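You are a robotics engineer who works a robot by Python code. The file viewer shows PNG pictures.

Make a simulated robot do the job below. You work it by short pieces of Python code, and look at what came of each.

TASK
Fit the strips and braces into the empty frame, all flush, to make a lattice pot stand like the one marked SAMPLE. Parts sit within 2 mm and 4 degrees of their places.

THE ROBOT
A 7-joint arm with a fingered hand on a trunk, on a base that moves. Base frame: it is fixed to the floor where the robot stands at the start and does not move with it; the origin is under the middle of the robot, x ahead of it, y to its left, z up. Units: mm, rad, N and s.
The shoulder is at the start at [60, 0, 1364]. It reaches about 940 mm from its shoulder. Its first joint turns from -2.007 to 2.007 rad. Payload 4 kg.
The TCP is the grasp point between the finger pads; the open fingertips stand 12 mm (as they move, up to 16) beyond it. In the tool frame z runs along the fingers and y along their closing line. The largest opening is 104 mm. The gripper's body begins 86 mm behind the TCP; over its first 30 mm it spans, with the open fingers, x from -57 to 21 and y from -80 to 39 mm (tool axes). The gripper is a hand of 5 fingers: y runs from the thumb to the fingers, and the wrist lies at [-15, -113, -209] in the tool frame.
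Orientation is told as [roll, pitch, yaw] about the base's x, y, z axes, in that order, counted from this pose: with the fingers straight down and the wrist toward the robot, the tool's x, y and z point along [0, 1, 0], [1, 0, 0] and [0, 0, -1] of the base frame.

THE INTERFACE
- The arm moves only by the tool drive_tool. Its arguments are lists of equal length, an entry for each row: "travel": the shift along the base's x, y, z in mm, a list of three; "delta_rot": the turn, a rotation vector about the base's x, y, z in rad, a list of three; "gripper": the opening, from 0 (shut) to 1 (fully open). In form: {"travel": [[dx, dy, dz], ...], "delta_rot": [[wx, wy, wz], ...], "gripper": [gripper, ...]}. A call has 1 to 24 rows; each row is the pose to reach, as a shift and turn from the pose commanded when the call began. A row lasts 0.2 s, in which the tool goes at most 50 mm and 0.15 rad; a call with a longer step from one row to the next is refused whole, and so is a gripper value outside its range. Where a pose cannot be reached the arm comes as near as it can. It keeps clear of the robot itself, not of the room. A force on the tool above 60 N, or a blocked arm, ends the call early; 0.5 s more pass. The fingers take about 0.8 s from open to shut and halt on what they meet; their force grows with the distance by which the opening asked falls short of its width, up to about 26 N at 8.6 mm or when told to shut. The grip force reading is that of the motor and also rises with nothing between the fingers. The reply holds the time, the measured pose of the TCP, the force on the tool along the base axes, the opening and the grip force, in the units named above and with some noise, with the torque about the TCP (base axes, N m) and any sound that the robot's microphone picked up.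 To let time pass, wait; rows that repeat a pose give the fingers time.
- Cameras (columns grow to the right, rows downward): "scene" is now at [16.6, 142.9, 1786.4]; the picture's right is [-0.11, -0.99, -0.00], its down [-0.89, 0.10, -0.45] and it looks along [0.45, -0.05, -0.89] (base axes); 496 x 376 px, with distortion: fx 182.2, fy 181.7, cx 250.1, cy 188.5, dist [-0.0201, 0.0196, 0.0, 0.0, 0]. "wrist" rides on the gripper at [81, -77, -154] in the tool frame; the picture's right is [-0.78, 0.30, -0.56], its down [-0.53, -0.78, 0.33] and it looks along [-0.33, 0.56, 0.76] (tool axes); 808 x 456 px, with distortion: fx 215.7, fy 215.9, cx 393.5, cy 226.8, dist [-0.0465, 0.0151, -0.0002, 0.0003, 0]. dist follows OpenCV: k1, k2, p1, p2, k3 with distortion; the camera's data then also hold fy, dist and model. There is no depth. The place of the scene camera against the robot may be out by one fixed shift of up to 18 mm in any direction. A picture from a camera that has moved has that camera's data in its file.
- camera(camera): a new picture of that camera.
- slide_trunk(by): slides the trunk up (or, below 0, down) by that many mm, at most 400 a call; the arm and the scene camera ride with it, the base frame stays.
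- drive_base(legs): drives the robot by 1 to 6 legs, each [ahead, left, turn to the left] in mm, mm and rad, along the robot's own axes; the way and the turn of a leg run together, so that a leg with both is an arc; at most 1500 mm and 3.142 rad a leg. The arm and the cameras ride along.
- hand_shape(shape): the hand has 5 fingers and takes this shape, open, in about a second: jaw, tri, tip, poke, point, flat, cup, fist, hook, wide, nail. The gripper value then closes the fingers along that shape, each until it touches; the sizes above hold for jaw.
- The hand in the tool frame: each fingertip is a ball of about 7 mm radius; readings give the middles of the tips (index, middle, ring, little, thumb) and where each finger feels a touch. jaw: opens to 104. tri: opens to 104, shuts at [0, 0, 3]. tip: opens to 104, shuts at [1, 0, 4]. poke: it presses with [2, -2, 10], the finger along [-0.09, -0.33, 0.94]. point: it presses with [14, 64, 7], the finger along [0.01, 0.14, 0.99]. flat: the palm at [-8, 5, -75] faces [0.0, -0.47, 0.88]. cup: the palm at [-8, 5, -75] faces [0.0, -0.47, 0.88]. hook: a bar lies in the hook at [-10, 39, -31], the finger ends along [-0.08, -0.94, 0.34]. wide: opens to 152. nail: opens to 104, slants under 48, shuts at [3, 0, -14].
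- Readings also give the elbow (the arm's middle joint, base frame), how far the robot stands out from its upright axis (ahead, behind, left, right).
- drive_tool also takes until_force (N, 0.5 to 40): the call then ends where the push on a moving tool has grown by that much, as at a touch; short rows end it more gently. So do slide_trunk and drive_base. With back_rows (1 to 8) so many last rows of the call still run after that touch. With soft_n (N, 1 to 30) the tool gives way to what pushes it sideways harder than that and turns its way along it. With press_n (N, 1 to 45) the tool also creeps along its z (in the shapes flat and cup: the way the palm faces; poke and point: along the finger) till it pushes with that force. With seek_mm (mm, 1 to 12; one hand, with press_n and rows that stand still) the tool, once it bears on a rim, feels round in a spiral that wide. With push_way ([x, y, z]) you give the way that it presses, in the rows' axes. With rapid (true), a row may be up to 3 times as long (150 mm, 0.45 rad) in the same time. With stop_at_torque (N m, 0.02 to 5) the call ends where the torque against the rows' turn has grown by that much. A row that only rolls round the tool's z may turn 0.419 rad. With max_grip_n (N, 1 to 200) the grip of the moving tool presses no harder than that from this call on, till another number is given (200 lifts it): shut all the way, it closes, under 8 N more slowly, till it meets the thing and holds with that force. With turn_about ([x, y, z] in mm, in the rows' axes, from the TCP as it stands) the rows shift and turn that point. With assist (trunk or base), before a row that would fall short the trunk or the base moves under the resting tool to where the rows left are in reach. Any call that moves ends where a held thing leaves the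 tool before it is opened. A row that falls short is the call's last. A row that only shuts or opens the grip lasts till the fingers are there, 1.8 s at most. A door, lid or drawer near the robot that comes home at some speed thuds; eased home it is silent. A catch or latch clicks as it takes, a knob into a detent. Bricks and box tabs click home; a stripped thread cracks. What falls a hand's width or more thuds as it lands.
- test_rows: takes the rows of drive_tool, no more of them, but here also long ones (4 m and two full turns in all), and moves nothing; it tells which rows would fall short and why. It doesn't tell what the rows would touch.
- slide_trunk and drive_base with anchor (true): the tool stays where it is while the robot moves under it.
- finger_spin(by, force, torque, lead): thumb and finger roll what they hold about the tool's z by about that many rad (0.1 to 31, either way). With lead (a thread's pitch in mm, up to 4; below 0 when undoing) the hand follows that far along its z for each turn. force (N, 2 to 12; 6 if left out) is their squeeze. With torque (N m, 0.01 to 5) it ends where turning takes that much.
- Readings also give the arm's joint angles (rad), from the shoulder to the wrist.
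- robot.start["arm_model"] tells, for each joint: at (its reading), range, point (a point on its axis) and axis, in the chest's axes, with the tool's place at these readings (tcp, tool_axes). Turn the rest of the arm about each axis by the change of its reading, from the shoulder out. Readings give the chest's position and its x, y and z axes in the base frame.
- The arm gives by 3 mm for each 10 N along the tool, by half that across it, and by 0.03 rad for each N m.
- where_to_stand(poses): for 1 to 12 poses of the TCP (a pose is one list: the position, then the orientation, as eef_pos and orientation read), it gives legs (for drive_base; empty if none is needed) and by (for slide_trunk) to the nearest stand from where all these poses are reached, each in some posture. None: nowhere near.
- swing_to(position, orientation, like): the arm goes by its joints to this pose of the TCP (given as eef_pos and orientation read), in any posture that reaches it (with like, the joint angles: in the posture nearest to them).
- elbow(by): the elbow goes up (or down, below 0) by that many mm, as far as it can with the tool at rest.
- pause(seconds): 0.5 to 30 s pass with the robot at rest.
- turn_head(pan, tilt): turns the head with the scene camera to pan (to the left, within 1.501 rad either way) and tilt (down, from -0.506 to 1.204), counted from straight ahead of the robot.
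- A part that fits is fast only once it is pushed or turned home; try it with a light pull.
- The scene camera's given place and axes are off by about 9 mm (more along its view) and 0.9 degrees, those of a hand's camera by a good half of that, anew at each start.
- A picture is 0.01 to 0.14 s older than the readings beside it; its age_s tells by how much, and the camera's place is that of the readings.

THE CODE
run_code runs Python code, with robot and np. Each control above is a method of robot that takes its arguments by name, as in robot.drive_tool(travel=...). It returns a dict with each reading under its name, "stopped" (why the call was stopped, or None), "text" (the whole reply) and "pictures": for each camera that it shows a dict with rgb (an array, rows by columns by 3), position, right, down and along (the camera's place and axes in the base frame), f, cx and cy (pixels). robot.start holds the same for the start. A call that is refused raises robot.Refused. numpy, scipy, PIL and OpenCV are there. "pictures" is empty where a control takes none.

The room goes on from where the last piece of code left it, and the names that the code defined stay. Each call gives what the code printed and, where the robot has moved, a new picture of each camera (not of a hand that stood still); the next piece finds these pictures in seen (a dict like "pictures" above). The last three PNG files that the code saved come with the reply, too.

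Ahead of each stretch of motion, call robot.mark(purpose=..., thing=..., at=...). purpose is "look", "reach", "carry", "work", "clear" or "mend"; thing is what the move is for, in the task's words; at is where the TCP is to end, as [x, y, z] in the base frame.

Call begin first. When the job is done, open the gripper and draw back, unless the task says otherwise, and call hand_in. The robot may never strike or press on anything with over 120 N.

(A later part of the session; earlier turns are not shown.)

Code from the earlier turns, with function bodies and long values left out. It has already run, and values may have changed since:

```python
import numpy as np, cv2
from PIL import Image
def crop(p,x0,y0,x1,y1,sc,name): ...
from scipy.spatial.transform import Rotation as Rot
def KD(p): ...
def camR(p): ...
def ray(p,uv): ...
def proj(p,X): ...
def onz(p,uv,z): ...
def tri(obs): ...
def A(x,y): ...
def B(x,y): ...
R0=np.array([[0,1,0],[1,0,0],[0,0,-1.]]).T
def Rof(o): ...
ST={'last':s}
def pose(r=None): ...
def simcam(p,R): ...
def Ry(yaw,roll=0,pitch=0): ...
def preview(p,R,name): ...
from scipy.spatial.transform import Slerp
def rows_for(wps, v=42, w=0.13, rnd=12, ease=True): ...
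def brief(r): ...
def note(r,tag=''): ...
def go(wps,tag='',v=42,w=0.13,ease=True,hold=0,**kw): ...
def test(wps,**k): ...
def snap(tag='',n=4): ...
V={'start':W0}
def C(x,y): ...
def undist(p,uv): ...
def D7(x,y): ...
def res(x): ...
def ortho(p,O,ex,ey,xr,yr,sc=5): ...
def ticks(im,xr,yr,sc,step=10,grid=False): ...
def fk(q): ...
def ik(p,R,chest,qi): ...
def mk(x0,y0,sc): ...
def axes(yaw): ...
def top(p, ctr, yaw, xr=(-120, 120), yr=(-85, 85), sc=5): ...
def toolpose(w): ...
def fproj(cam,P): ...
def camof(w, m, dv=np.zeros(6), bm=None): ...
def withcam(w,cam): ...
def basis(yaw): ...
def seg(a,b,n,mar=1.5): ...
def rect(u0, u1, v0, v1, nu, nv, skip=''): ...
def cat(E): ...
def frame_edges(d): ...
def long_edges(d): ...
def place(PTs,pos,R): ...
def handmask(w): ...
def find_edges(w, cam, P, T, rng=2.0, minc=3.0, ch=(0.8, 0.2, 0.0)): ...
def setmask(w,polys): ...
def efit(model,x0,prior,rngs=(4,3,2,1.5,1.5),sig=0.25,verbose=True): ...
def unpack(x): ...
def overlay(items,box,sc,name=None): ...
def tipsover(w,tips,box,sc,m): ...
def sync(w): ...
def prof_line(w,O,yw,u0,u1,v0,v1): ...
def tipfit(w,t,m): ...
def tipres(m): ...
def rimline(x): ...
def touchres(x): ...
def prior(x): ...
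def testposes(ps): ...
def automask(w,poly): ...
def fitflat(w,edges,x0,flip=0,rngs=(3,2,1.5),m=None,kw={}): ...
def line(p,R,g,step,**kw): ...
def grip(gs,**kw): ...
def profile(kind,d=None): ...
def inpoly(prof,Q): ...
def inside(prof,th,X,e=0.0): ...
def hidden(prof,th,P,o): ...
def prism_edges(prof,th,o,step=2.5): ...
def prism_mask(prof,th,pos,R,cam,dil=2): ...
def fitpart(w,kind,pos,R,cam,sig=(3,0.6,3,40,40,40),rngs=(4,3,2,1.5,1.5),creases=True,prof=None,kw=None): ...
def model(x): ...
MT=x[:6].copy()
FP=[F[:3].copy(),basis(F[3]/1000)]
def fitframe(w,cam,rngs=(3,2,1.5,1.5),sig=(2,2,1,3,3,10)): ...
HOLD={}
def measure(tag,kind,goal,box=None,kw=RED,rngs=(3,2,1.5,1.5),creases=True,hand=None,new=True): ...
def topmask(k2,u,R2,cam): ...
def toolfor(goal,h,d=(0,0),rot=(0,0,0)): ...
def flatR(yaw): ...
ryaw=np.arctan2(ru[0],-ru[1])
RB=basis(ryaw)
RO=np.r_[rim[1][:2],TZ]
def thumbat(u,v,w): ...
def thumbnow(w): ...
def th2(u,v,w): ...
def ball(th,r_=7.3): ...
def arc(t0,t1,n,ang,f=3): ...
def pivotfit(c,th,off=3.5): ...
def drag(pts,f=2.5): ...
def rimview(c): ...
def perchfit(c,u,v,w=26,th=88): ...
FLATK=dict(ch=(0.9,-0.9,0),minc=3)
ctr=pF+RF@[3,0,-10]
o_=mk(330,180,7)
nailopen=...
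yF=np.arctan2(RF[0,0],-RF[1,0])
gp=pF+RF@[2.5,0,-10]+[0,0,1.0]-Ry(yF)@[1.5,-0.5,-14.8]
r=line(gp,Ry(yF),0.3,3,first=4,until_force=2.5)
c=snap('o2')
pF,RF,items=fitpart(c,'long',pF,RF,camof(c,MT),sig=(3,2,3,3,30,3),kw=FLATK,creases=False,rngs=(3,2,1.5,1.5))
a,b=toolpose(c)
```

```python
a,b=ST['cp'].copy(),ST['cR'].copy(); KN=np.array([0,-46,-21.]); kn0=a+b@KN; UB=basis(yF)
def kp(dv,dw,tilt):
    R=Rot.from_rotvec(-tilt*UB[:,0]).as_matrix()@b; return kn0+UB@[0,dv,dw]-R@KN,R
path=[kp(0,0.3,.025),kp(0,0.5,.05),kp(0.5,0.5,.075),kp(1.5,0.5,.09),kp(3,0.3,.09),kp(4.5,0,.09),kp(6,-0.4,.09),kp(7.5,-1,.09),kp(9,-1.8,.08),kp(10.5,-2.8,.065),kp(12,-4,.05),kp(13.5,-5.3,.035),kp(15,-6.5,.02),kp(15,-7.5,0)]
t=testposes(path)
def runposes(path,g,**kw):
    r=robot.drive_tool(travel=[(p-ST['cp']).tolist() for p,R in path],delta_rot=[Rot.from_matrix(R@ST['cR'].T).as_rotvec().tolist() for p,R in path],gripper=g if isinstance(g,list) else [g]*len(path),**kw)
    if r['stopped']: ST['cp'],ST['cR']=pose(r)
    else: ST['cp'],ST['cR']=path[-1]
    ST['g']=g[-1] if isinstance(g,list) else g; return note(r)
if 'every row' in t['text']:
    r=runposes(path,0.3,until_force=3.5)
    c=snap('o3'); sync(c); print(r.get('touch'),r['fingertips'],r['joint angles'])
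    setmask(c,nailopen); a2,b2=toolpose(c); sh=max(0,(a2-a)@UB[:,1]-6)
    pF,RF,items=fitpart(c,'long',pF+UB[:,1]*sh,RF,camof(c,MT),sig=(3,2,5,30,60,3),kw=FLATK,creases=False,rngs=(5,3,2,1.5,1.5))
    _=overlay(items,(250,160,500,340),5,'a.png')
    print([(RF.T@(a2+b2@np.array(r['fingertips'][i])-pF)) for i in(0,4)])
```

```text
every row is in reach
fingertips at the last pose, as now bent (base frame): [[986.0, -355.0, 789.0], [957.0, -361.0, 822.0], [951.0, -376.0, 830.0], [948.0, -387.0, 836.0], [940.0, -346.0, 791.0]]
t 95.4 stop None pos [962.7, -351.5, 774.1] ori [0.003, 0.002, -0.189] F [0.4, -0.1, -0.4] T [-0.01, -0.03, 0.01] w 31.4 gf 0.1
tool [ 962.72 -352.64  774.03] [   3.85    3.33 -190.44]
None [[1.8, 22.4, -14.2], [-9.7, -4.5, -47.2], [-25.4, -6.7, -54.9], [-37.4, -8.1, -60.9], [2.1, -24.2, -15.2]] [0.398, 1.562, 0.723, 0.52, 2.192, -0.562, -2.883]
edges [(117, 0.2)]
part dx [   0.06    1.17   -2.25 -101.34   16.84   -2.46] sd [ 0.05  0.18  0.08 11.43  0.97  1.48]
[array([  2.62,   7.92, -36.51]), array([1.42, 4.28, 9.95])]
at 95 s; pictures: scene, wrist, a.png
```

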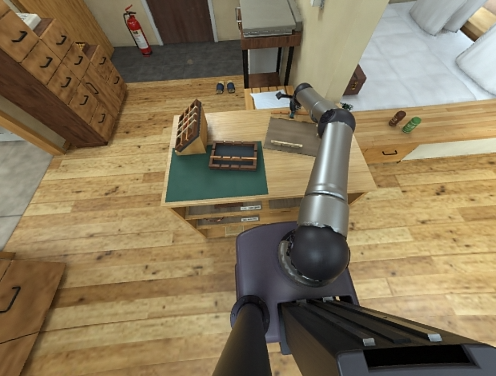

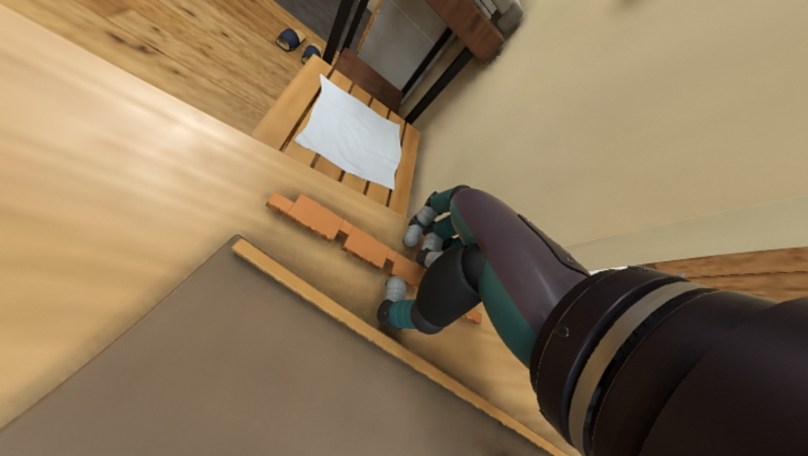

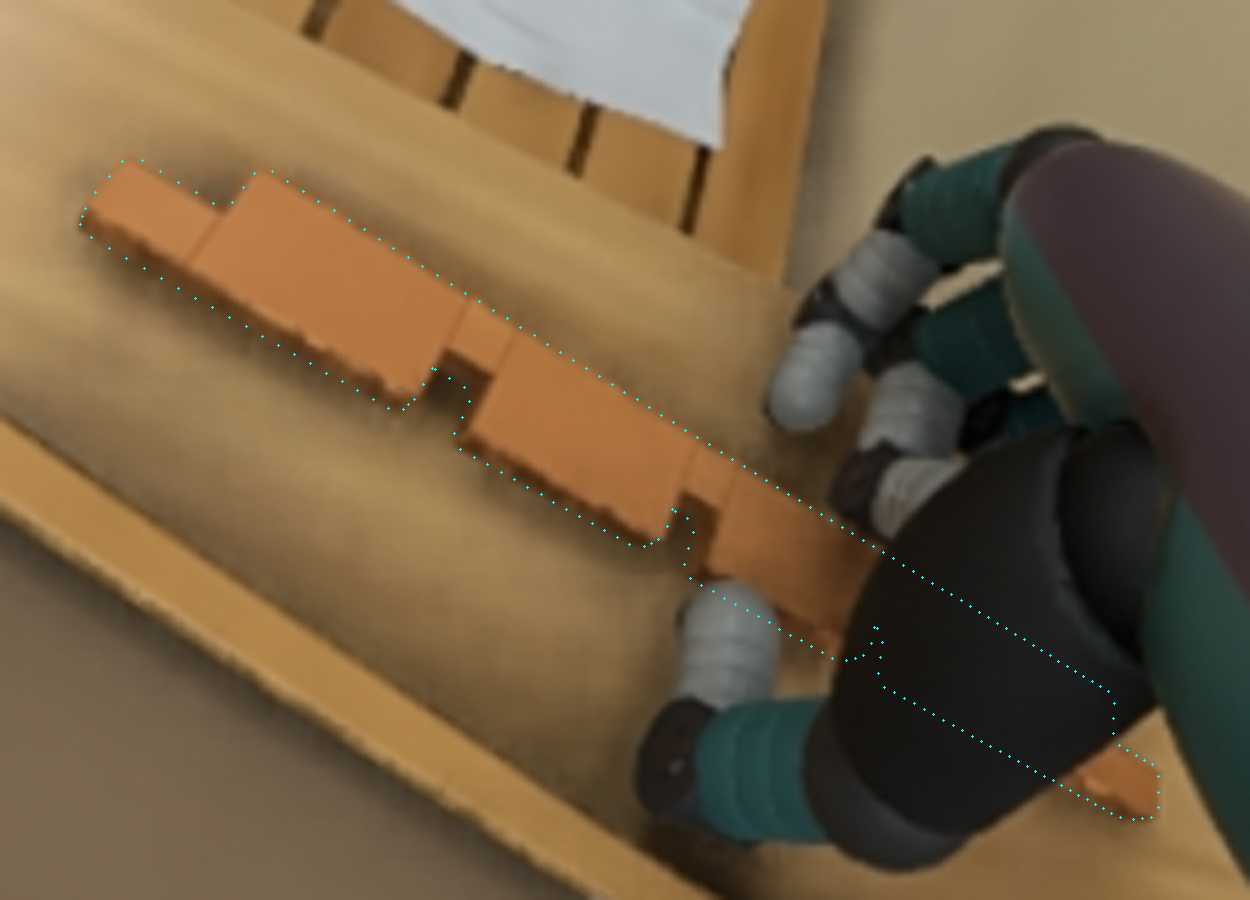

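```python
r=grip([0.3]*5,press_n=3); print(r.get('touch'),r['fingertips'][0],r['fingertips'][4])
r=grip([0,0],press_n=3,max_grip_n=5); print(r.get('touch'),r['fingertips'][0],r['fingertips'][4])
c=snap('o4'); sync(c)
crop(c,250,160,500,340,5,'a.png')
```

```text
t 96.6 stop None pos [962.5, -353.0, 773.9] ori [0.006, 0.0, -0.19] F [0.3, -0.7, 3.0] T [0.0, 0.0, 0.03] w 32.0 gf 0.1
[[6.5, 18.8, -6.4], None, None, None, [1.7, -24.6, -6.8]] [1.8, 22.4, -14.2] [2.1, -24.2, -15.2]
t 97.7 stop None pos [962.8, -353.4, 774.4] ori [0.001, -0.006, -0.191] F [1.8, 0.0, 2.9] T [0.04, -0.03, -0.02] w 16.0 gf 5.0
[[3.5, 9.6, -9.7], None, None, None, [2.2, -12.3, -13.0]] [2.9, 14.2, -13.2] [2.1, -17.6, -15.3]
tool [ 963.49 -354.29  773.31] [   0.07   -4.09 -189.82]
at 98 s; pictures: scene, wrist, a.png
```

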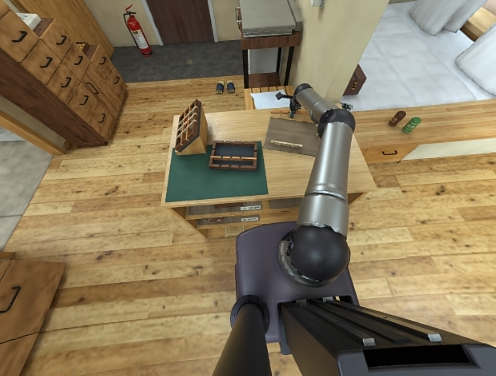

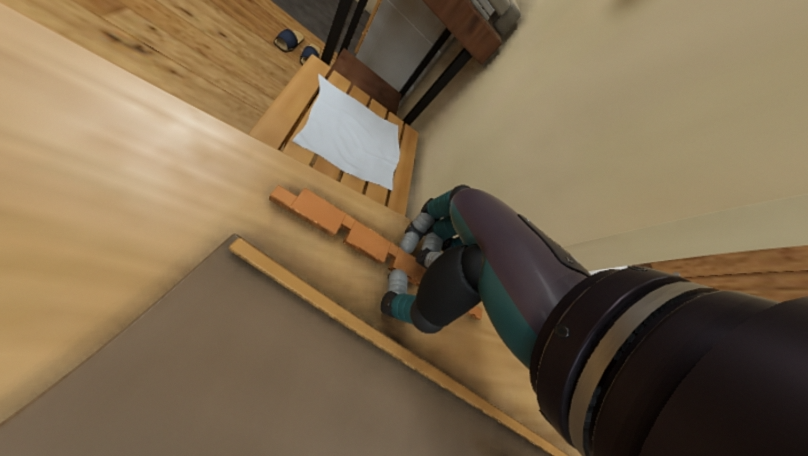

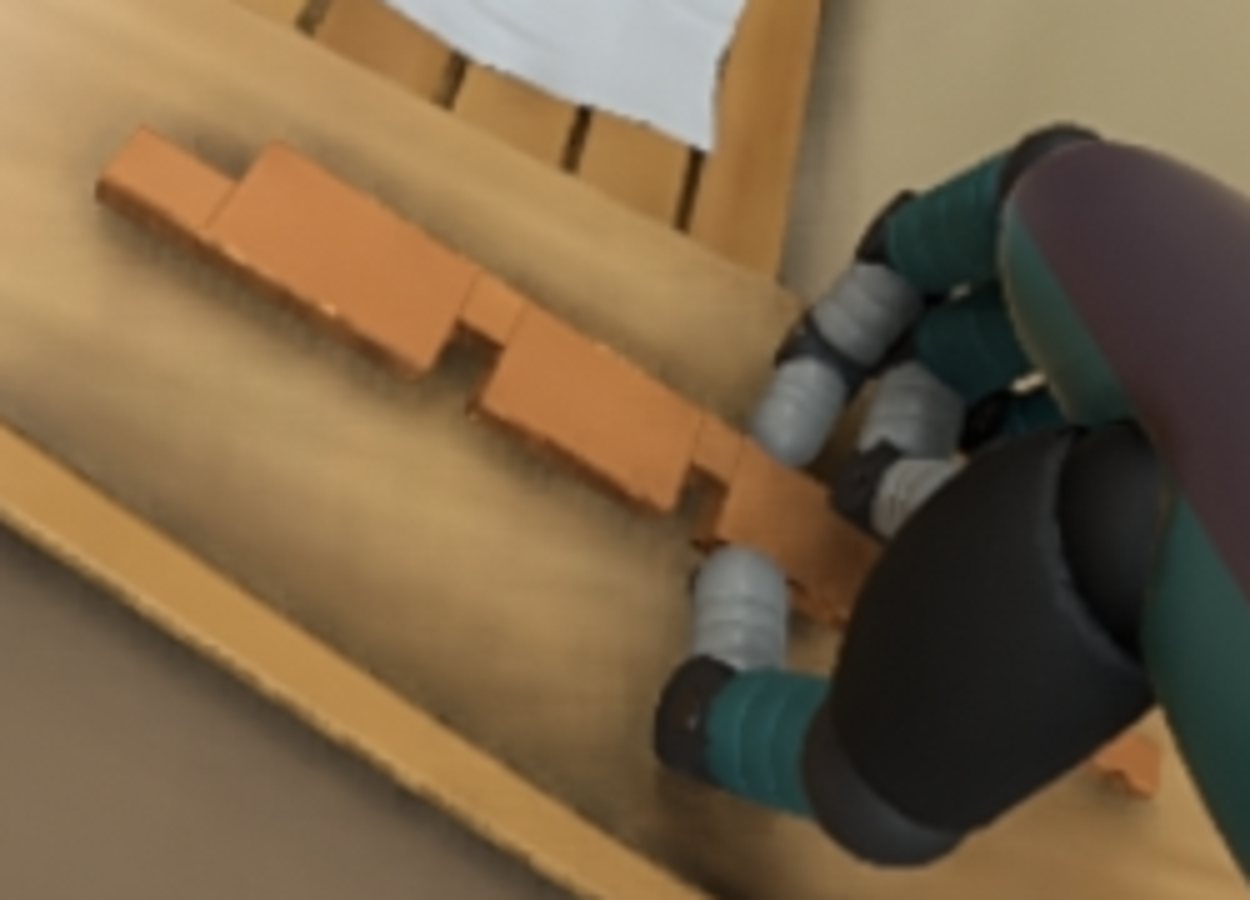

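```python
robot.mark(purpose="carry",thing="far long strip",at=[712,-32,805])
cp=ST['cp'].copy(); cR=ST['cR'].copy()
r=runposes([(cp+[0,0,z],cR) for z in(5,13,21,27)],0.0); print(r.get('touch'),r['fingertips'][0],r['fingertips'][4])
c=snap('o5'); sync(c)
crop(c,250,160,500,340,5,'a.png')
```

```text
t 99.0 stop None pos [962.4, -354.3, 797.1] ori [-0.001, -0.002, -0.19] F [0.5, 0.0, 0.8] T [0.02, 0.01, 0.02] w 15.3 gf 4.8
[[2.6, 9.3, -12.3], None, None, None, [2.3, -10.5, -12.6]] [2.6, 14.5, -12.9] [3.5, -16.4, -15.1]
tool [ 962.65 -352.54  796.51] [  -0.49   -2.2  -190.24]
at 99 s; pictures: scene, wrist, a.png
```

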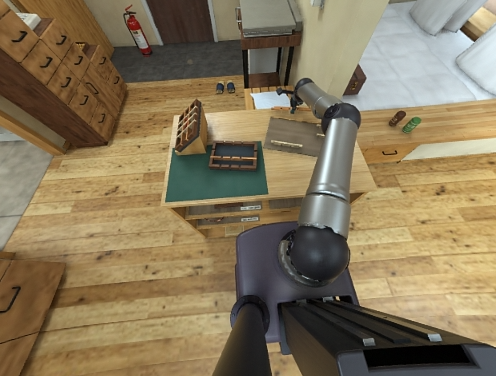

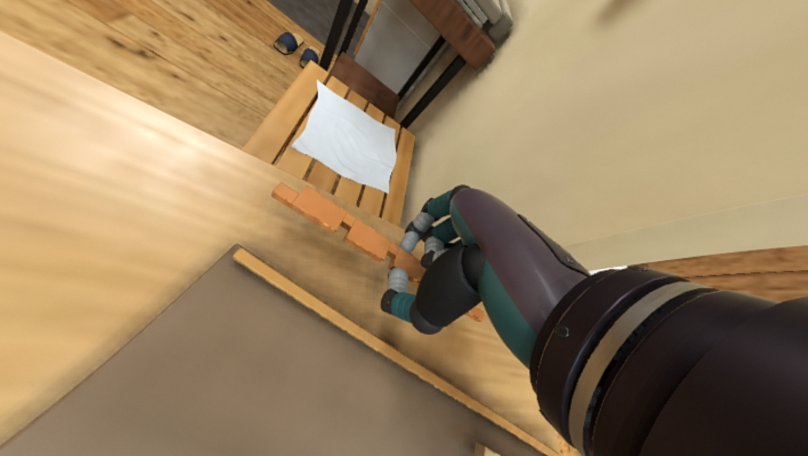

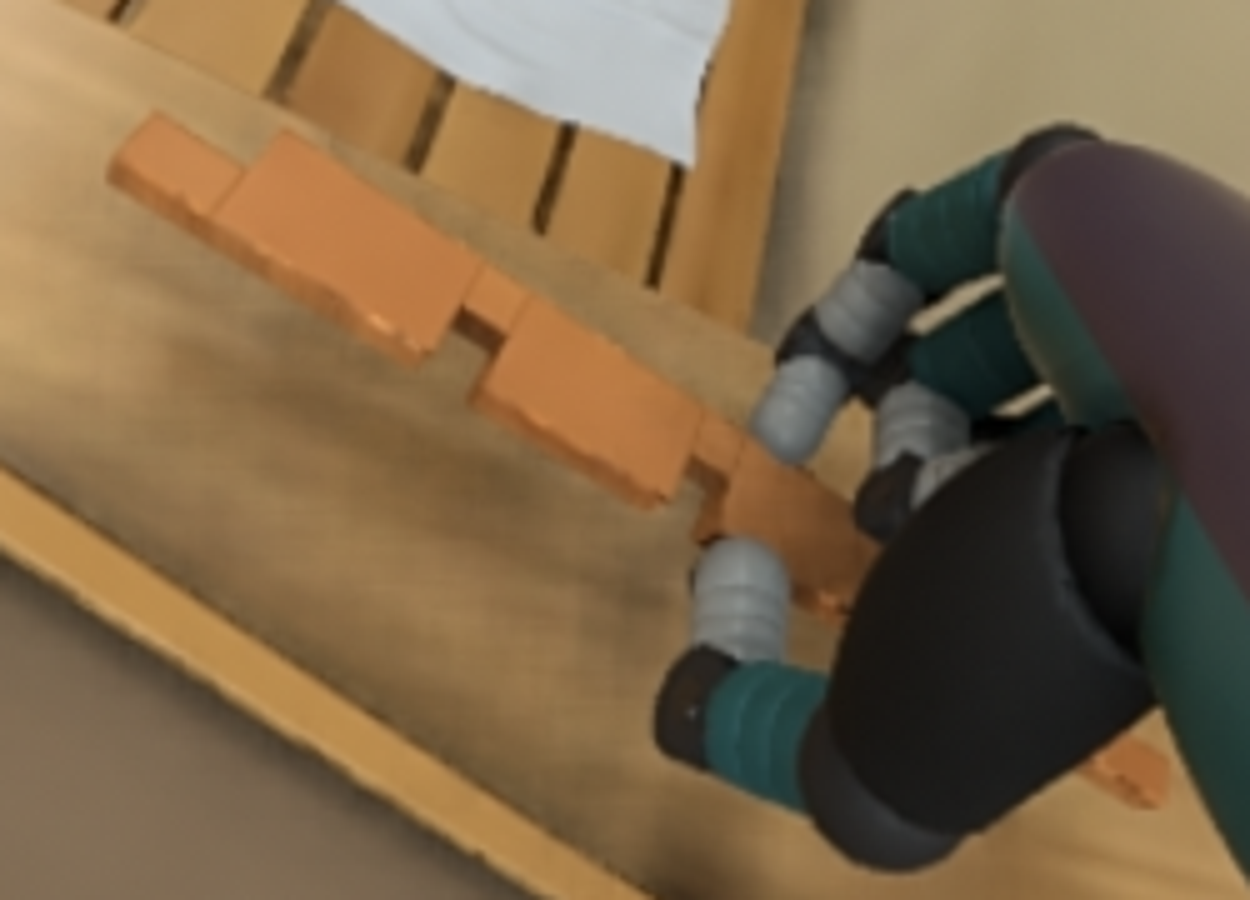

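```python
n_=mk(250,160,5)
nailhold=[[n_(*p) for p in [(745,420),(770,360),(790,310),(860,230),(900,185),(1000,148),(1060,118),(1130,130),(2800,600),(2800,1490),(1450,1490),(1400,1000),(1170,712),(1080,775),(975,860),(890,876),(800,820),(690,780),(648,730),(660,665),(688,640),(688,570),(735,530),(790,560),(795,670),(835,665),(850,600),(875,550),(850,510),(800,470),(760,455)]]]
setmask(c,nailhold); a,b=toolpose(c)
p0_=np.array([5.0,-10.6,-10.5]); Rn=Ry(0).T@flatR(-0.04)
pos,R,items=fitpart(c,'long',a+b@p0_,b@Rn,camof(c,MT),sig=(4,3,3,60,60,60),kw=FLATK,creases=False,rngs=(6,4,3,2,1.5))
HOLD.update(p=b.T@(pos-a),R=b.T@R); print(HOLD['p'],1000*Rot.from_matrix((Ry(0).T@flatR(0)).T@HOLD['R']).as_rotvec())
overlay(items,(250,160,500,340),5,'b.png')
def hang(thdeg,vE):
    R=Rot.from_rotvec([np.pi/2-np.radians(thdeg),0,0]).as_matrix(); return (np.array([0,vE,0])-R@[0,-4,-10],R)
goalH=hang(22,3); HOLD['f']=tuple(FP)
pH,RH=toolfor(goalH,22); print(pH,Rot.from_matrix(RH@R0.T).as_euler('xyz'))
cp=ST['cp'].copy(); cR=ST['cR'].copy()
wp=[(cp+[-25,15,40],cR,0,14),([780,-110,850],Slerp([0,1],Rot.from_matrix([cR,RH]))(0.8).as_matrix(),0,30),(pH+[6,-8,14],RH,0,22),(pH,RH,0,8)]
t=test(wp,w=0.08); print(len(rows_for(wp,w=0.08)['travel']))
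```

```text
edges [(118, 0.1)]
part dx [  -0.08    0.9    -0.94 -112.7    28.01   22.18] sd [0.05 0.17 0.07 9.48 1.02 1.73]
[  5.04  -9.65 -11.4 ] [-113.12  -11.94   19.92]
[694.61 -26.11 827.2 ] [ 0.02  0.27 -0.15]
every row is in reach
fingertips at the last pose, as now bent (base frame): [[713.0, -27.0, 838.0], [705.0, -39.0, 884.0], [702.0, -55.0, 892.0], [701.0, -67.0, 896.0], [684.0, -22.0, 848.0]]
22
at 99 s; pictures: scene, wrist, b.png
```

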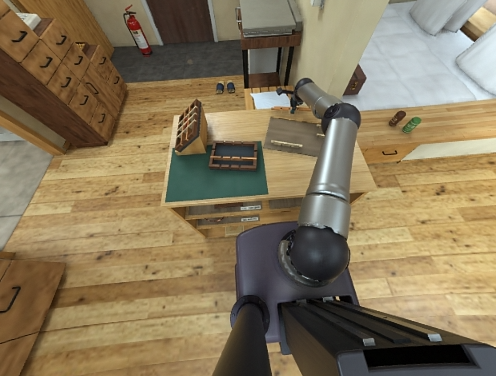

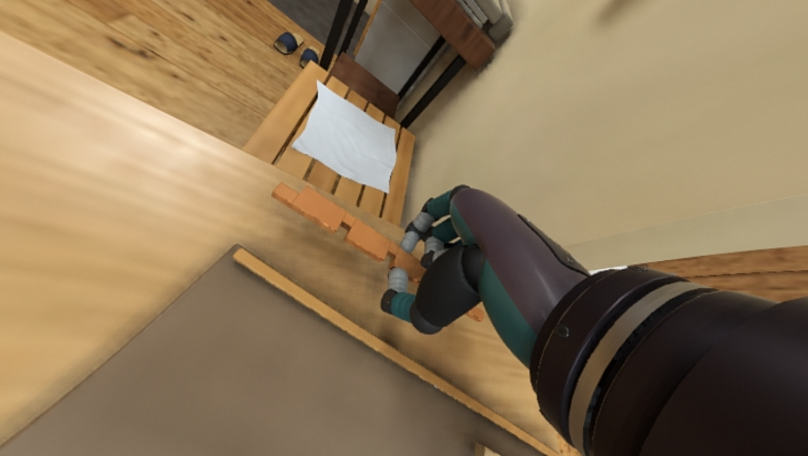

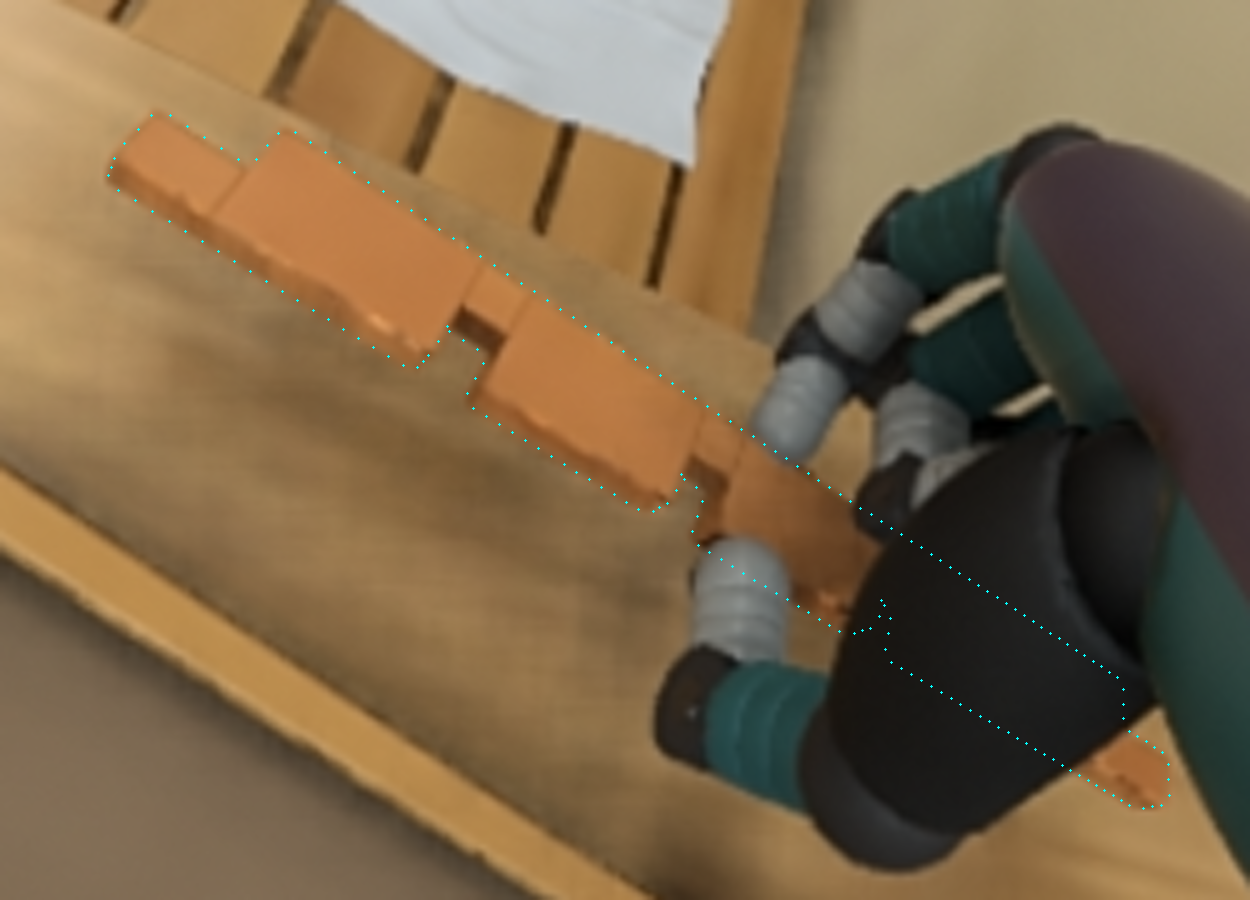

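```python
HOLD['R']=HOLD['R']@Rot.from_rotvec([0.105,0,0]).as_matrix()
pH,RH=toolfor(goalH,24)
wp=[(cp+[-25,15,40],cR,0,14),([780,-110,850],Slerp([0,1],Rot.from_matrix([cR,RH]))(0.8).as_matrix(),0,30),(pH+[6,-8,14],RH,0,22),(pH,RH,0,8)]
t=test(wp,w=0.08)
if 'every row' in t['text']:
    r=go(wp,w=0.08); print(r.get('touch'),r['joint angles'])
    e,er=measure('p0','long',goalH,(200,130,520,420),hand=nailhold,rngs=(5,3,2,1.5),creases=False)
```

```text
every row is in reach
fingertips at the last pose, as now bent (base frame): [[712.0, -27.0, 837.0], [709.0, -39.0, 884.0], [706.0, -55.0, 891.0], [706.0, -68.0, 896.0], [684.0, -22.0, 850.0]]
t 104.3 stop None pos [692.0, -25.8, 831.2] ori [0.028, 0.378, -0.144] F [0.2, 0.3, 0.4] T [-0.01, 0.02, -0.01] w 15.2 gf 4.6
[[0.4, 8.5, -10.4], None, None, None, [2.1, -11.1, -14.1]] [0.063, 0.946, 0.55, 1.599, 2.159, -0.628, -1.957]
tool [692.83 -26.31 831.38] [  26.92  380.19 -144.8 ]
edges [(106, 0.1)]
part dx [ -0.02  -0.04   0.33 -57.    11.3   -5.29] sd [ 0.07  0.29  0.16 11.02  3.01  5.13]
edges [(181, 0.28)]
frame dx [-0.52 -0.95  0.08  1.36 -0.55 -0.83] sd [0.04 0.04 0.09 1.88 1.14 0.46]
OFF (u,v,w) [ 1.04  0.48 26.8 ] rot [-62.87  11.51  12.14] | mid [ 0.89  9.5  32.48]
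in hand [  5.06  -9.99 -11.37]
at 104 s; pictures: scene, wrist, a.png
```

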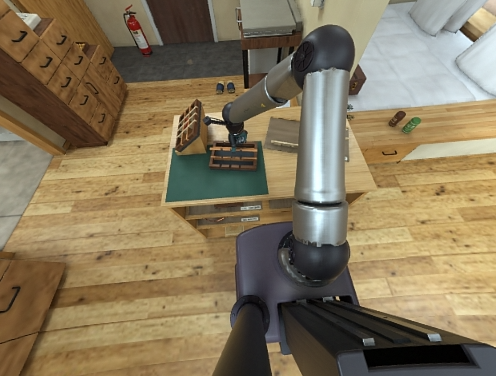

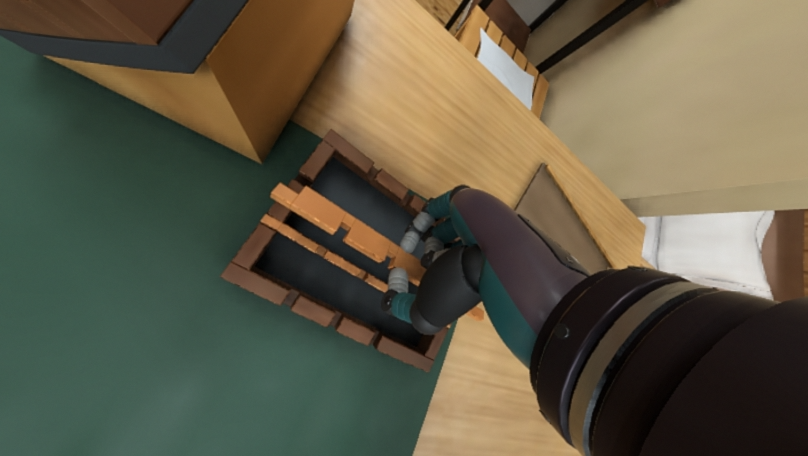

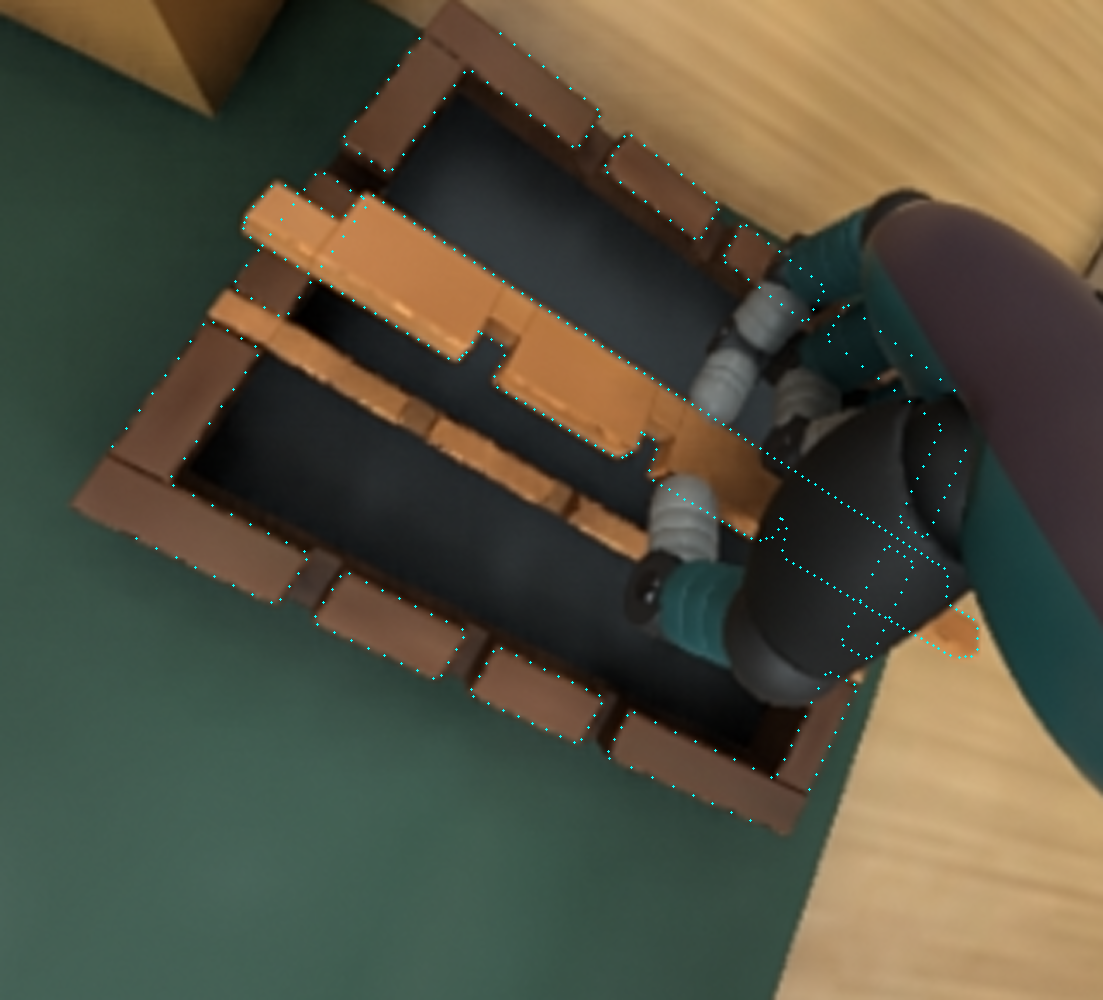

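```python
def measure2(tag,new=True):
    e,er=measure(tag,'long',goalH,(215,130,520,400),hand=nailhold,rngs=(3,2,1.5),creases=False,kw=dict(ch=(0.9,-0.7,-0.1),minc=3),new=new); return e,er
e,er=measure2('p0',False)
p_,R_=toolfor(goalH,7,rot=(er[0],0,0))
r=line(p_,R_,0,2.5,first=4,until_force=1.5)
e,er=measure2('p1')
```

```text
tool [692.83 -26.31 831.38] [  26.92  380.19 -144.8 ]
edges [(121, 0.11)]
part dx [-0.01 -0.15  0.2  33.1  -1.   -1.25] sd [ 0.05  0.17  0.08 10.94  1.07  1.77]
edges [(182, 0.25)]
frame dx [-0.52 -0.95  0.06  0.79 -0.43 -0.95] sd [0.04 0.04 0.09 1.86 1.13 0.45]
OFF (u,v,w) [ 1.03  0.2  26.77] rot [-29.21  12.32  10.65] | mid [ 0.88  9.36 32.76]
in hand [  5.08 -10.2  -11.23]
t 106.3 stop None pos [691.8, -25.9, 810.0] ori [0.015, 0.381, -0.16] F [1.2, 0.4, -0.1] T [-0.02, 0.0, -0.02] w 15.2 gf 5.6
tool [692.8  -26.08 810.83] [  15.43  379.33 -161.49]
edges [(122, 0.1)]
part dx [ 0.06  0.03 -0.04 -6.    1.23 -0.9 ] sd [ 0.05  0.17  0.08 10.58  1.05  1.76]
edges [(189, 0.22)]
frame dx [-0.34  0.1  -0.63 -0.71 -0.37 -2.29] sd [0.03 0.04 0.07 1.55 0.89 0.41]
OFF (u,v,w) [ 0.46 -0.85  6.87] rot [-32.76   3.05   0.21] | mid [ 0.44  8.29 12.82]
in hand [  5.02 -10.16 -11.26]
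at 106 s; pictures: scene, wrist, a.png
```

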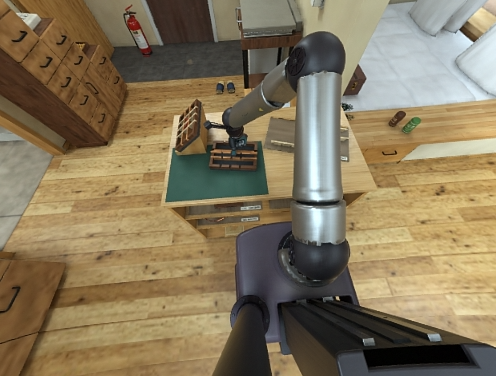

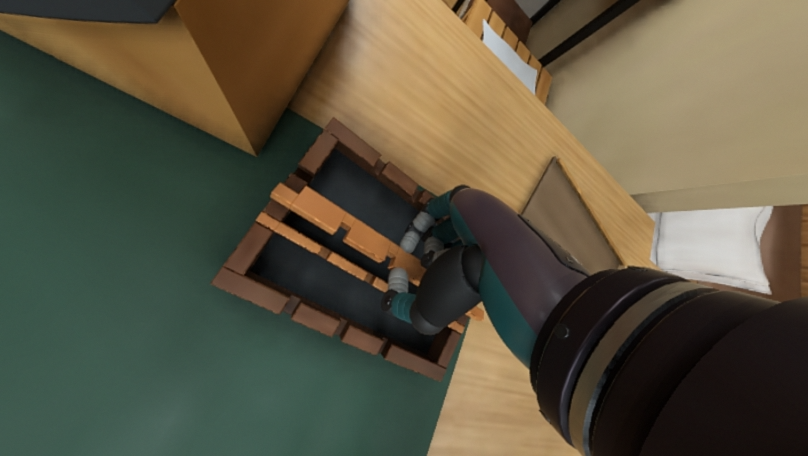

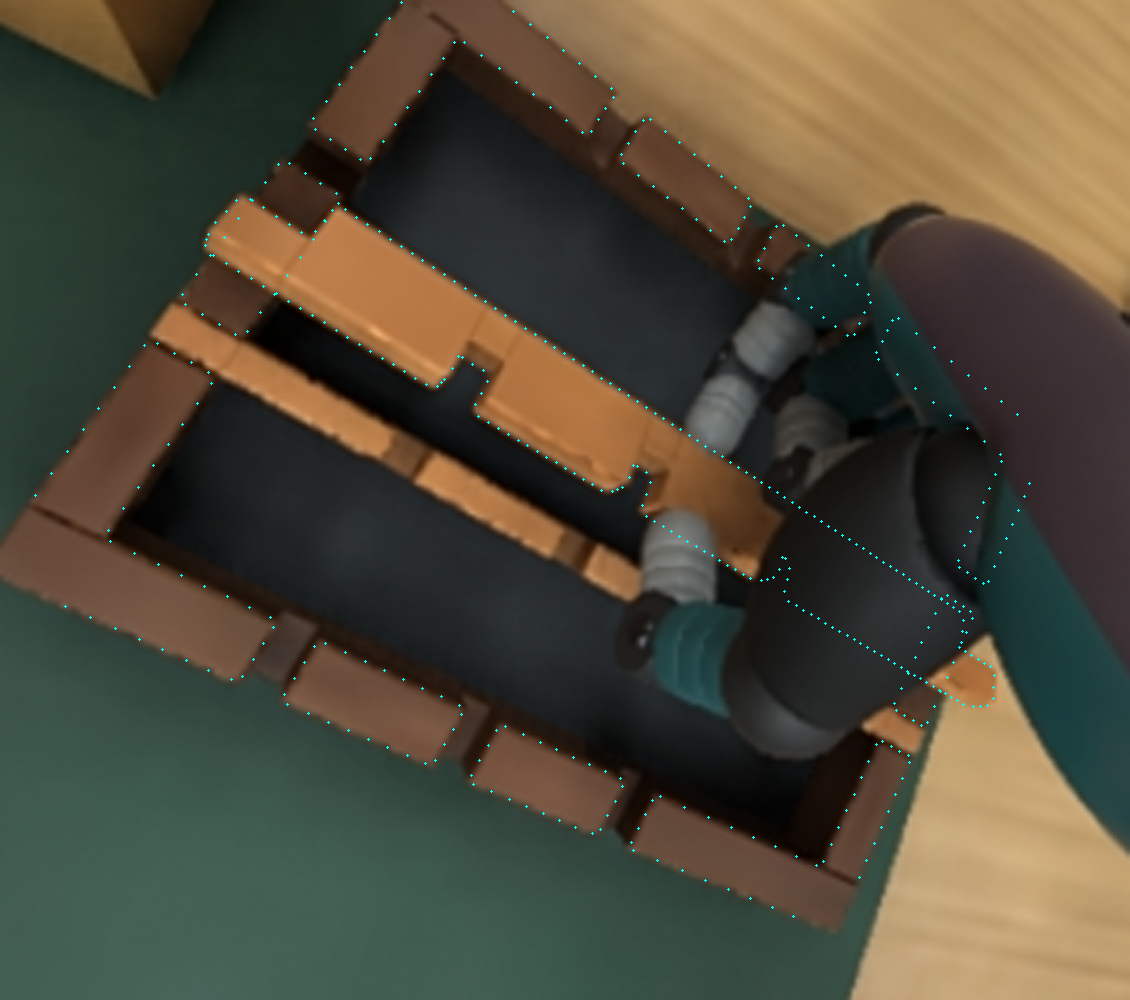

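```python
p_,R_=toolfor(goalH,0.8,d=(0.05,-0.8),rot=(er[0],0,0))
r=line(p_,R_,0,1.0,first=1,until_force=1.5); print(r.get('touch'))
e,er=measure2('p2')
crop(V['p2'],250,165,350,245,10,'b.png')
```

```text
t 108.3 stop stopped in row 7: the force on the tool changed by as much as was asked; the commanded pose now lies on the row's line, as far along as the tool got pos [692.7, -23.9, 807.7] ori [0.005, 0.371, -0.166] F [-0.6, 0.3, -0.1] T [0.01, -0.01, 0.01] w 15.8 gf 4.9
[[0.8, 9.6, -11.4], None, None, None, [2.1, -11.1, -14.9]]
tool [691.63 -24.56 805.88] [   5.17  373.33 -164.32]
edges [(119, 0.1)]
part dx [  0.02   0.36  -0.02  -5.81   3.82 -32.37] sd [0.05 0.15 0.07 9.99 1.04 1.54]
edges [(194, 0.29)]
frame dx [-0.51 -1.74 -1.09 -2.31 -1.08 -2.49] sd [0.03 0.04 0.07 1.58 0.85 0.4 ]
OFF (u,v,w) [-0.79 -0.35  2.62] rot [-30.96  25.53  -7.8 ] | mid [-0.82  8.8   8.59]
in hand [  5.   -10.13 -11.63]
at 108 s; pictures: scene, wrist, a.png, b.png
```

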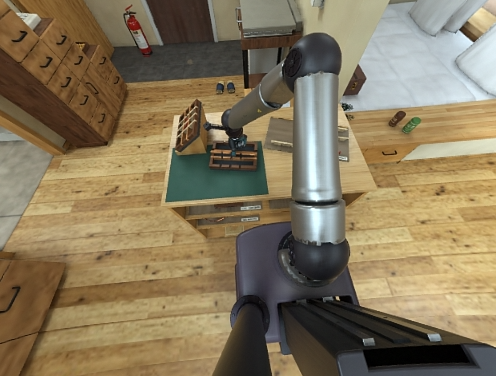

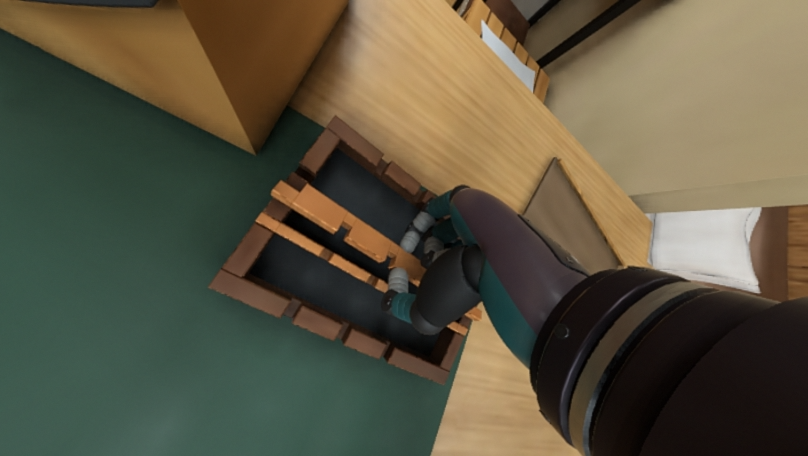

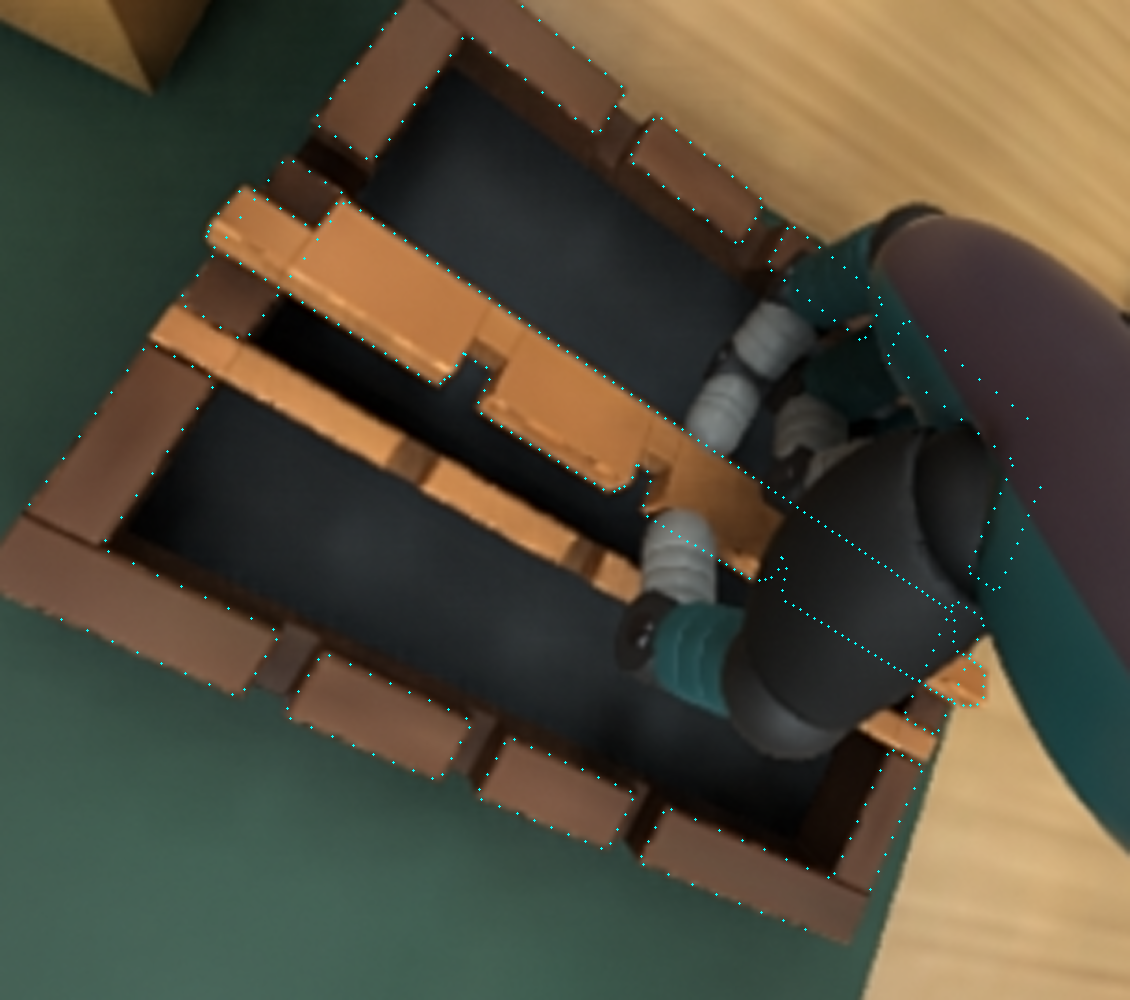

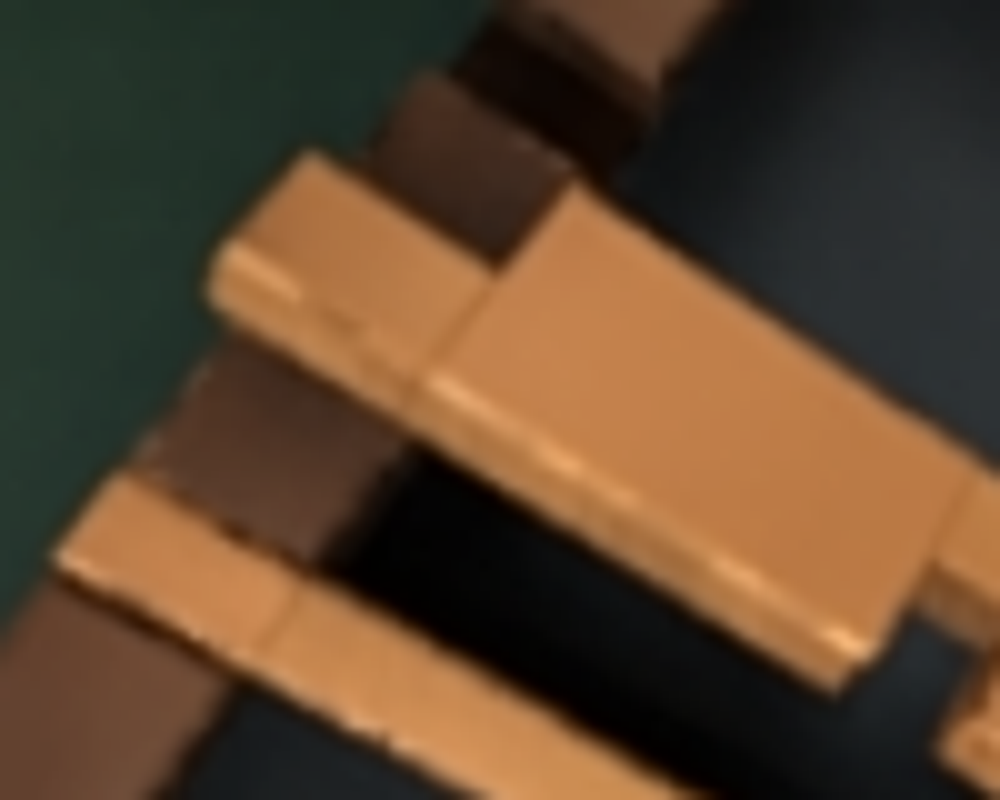

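```python
cp=ST['cp'].copy(); cR=ST['cR'].copy(); FB=FP[1]
r=runposes([(cp+FB@[du,0,dw],cR) for du,dw in((0.6,0.2),(1.2,0),(1.3,-0.7),(1.2,-1.4),(1.1,-2.1),(1.1,-2.6))],0.0,until_force=2); print(r.get('touch'))
e,er=measure2('p3')
crop(V['p3'],250,165,350,245,10,'b.png')
```

```text
t 110.2 stop stopped in row 6: the force on the tool changed by as much as was asked; the commanded pose now lies on the row's line, as far along as the tool got pos [692.9, -26.3, 804.4] ori [0.005, 0.371, -0.166] F [-0.2, 0.2, 1.2] T [0.01, -0.01, 0.02] w 15.8 gf 4.8
[[1.3, 9.6, -11.5], None, None, None, [2.3, -10.7, -14.4]]
tool [692.7  -25.69 804.99] [   5.21  372.07 -162.48]
edges [(121, 0.1)]
part dx [-0.01  0.13  0.03 -9.41  0.88 14.32] sd [0.05 0.15 0.08 9.87 0.96 1.49]
edges [(187, 0.22)]
frame dx [-0.61 -0.38 -0.25 -2.75 -0.45 -0.58] sd [0.03 0.04 0.07 1.52 0.83 0.39]
OFF (u,v,w) [ 0.25 -0.48  1.02] rot [-38.65  12.12  -1.39] | mid [0.21 8.64 6.92]
in hand [  5.   -10.15 -11.76]
at 110 s; pictures: scene, wrist, a.png, b.png
```

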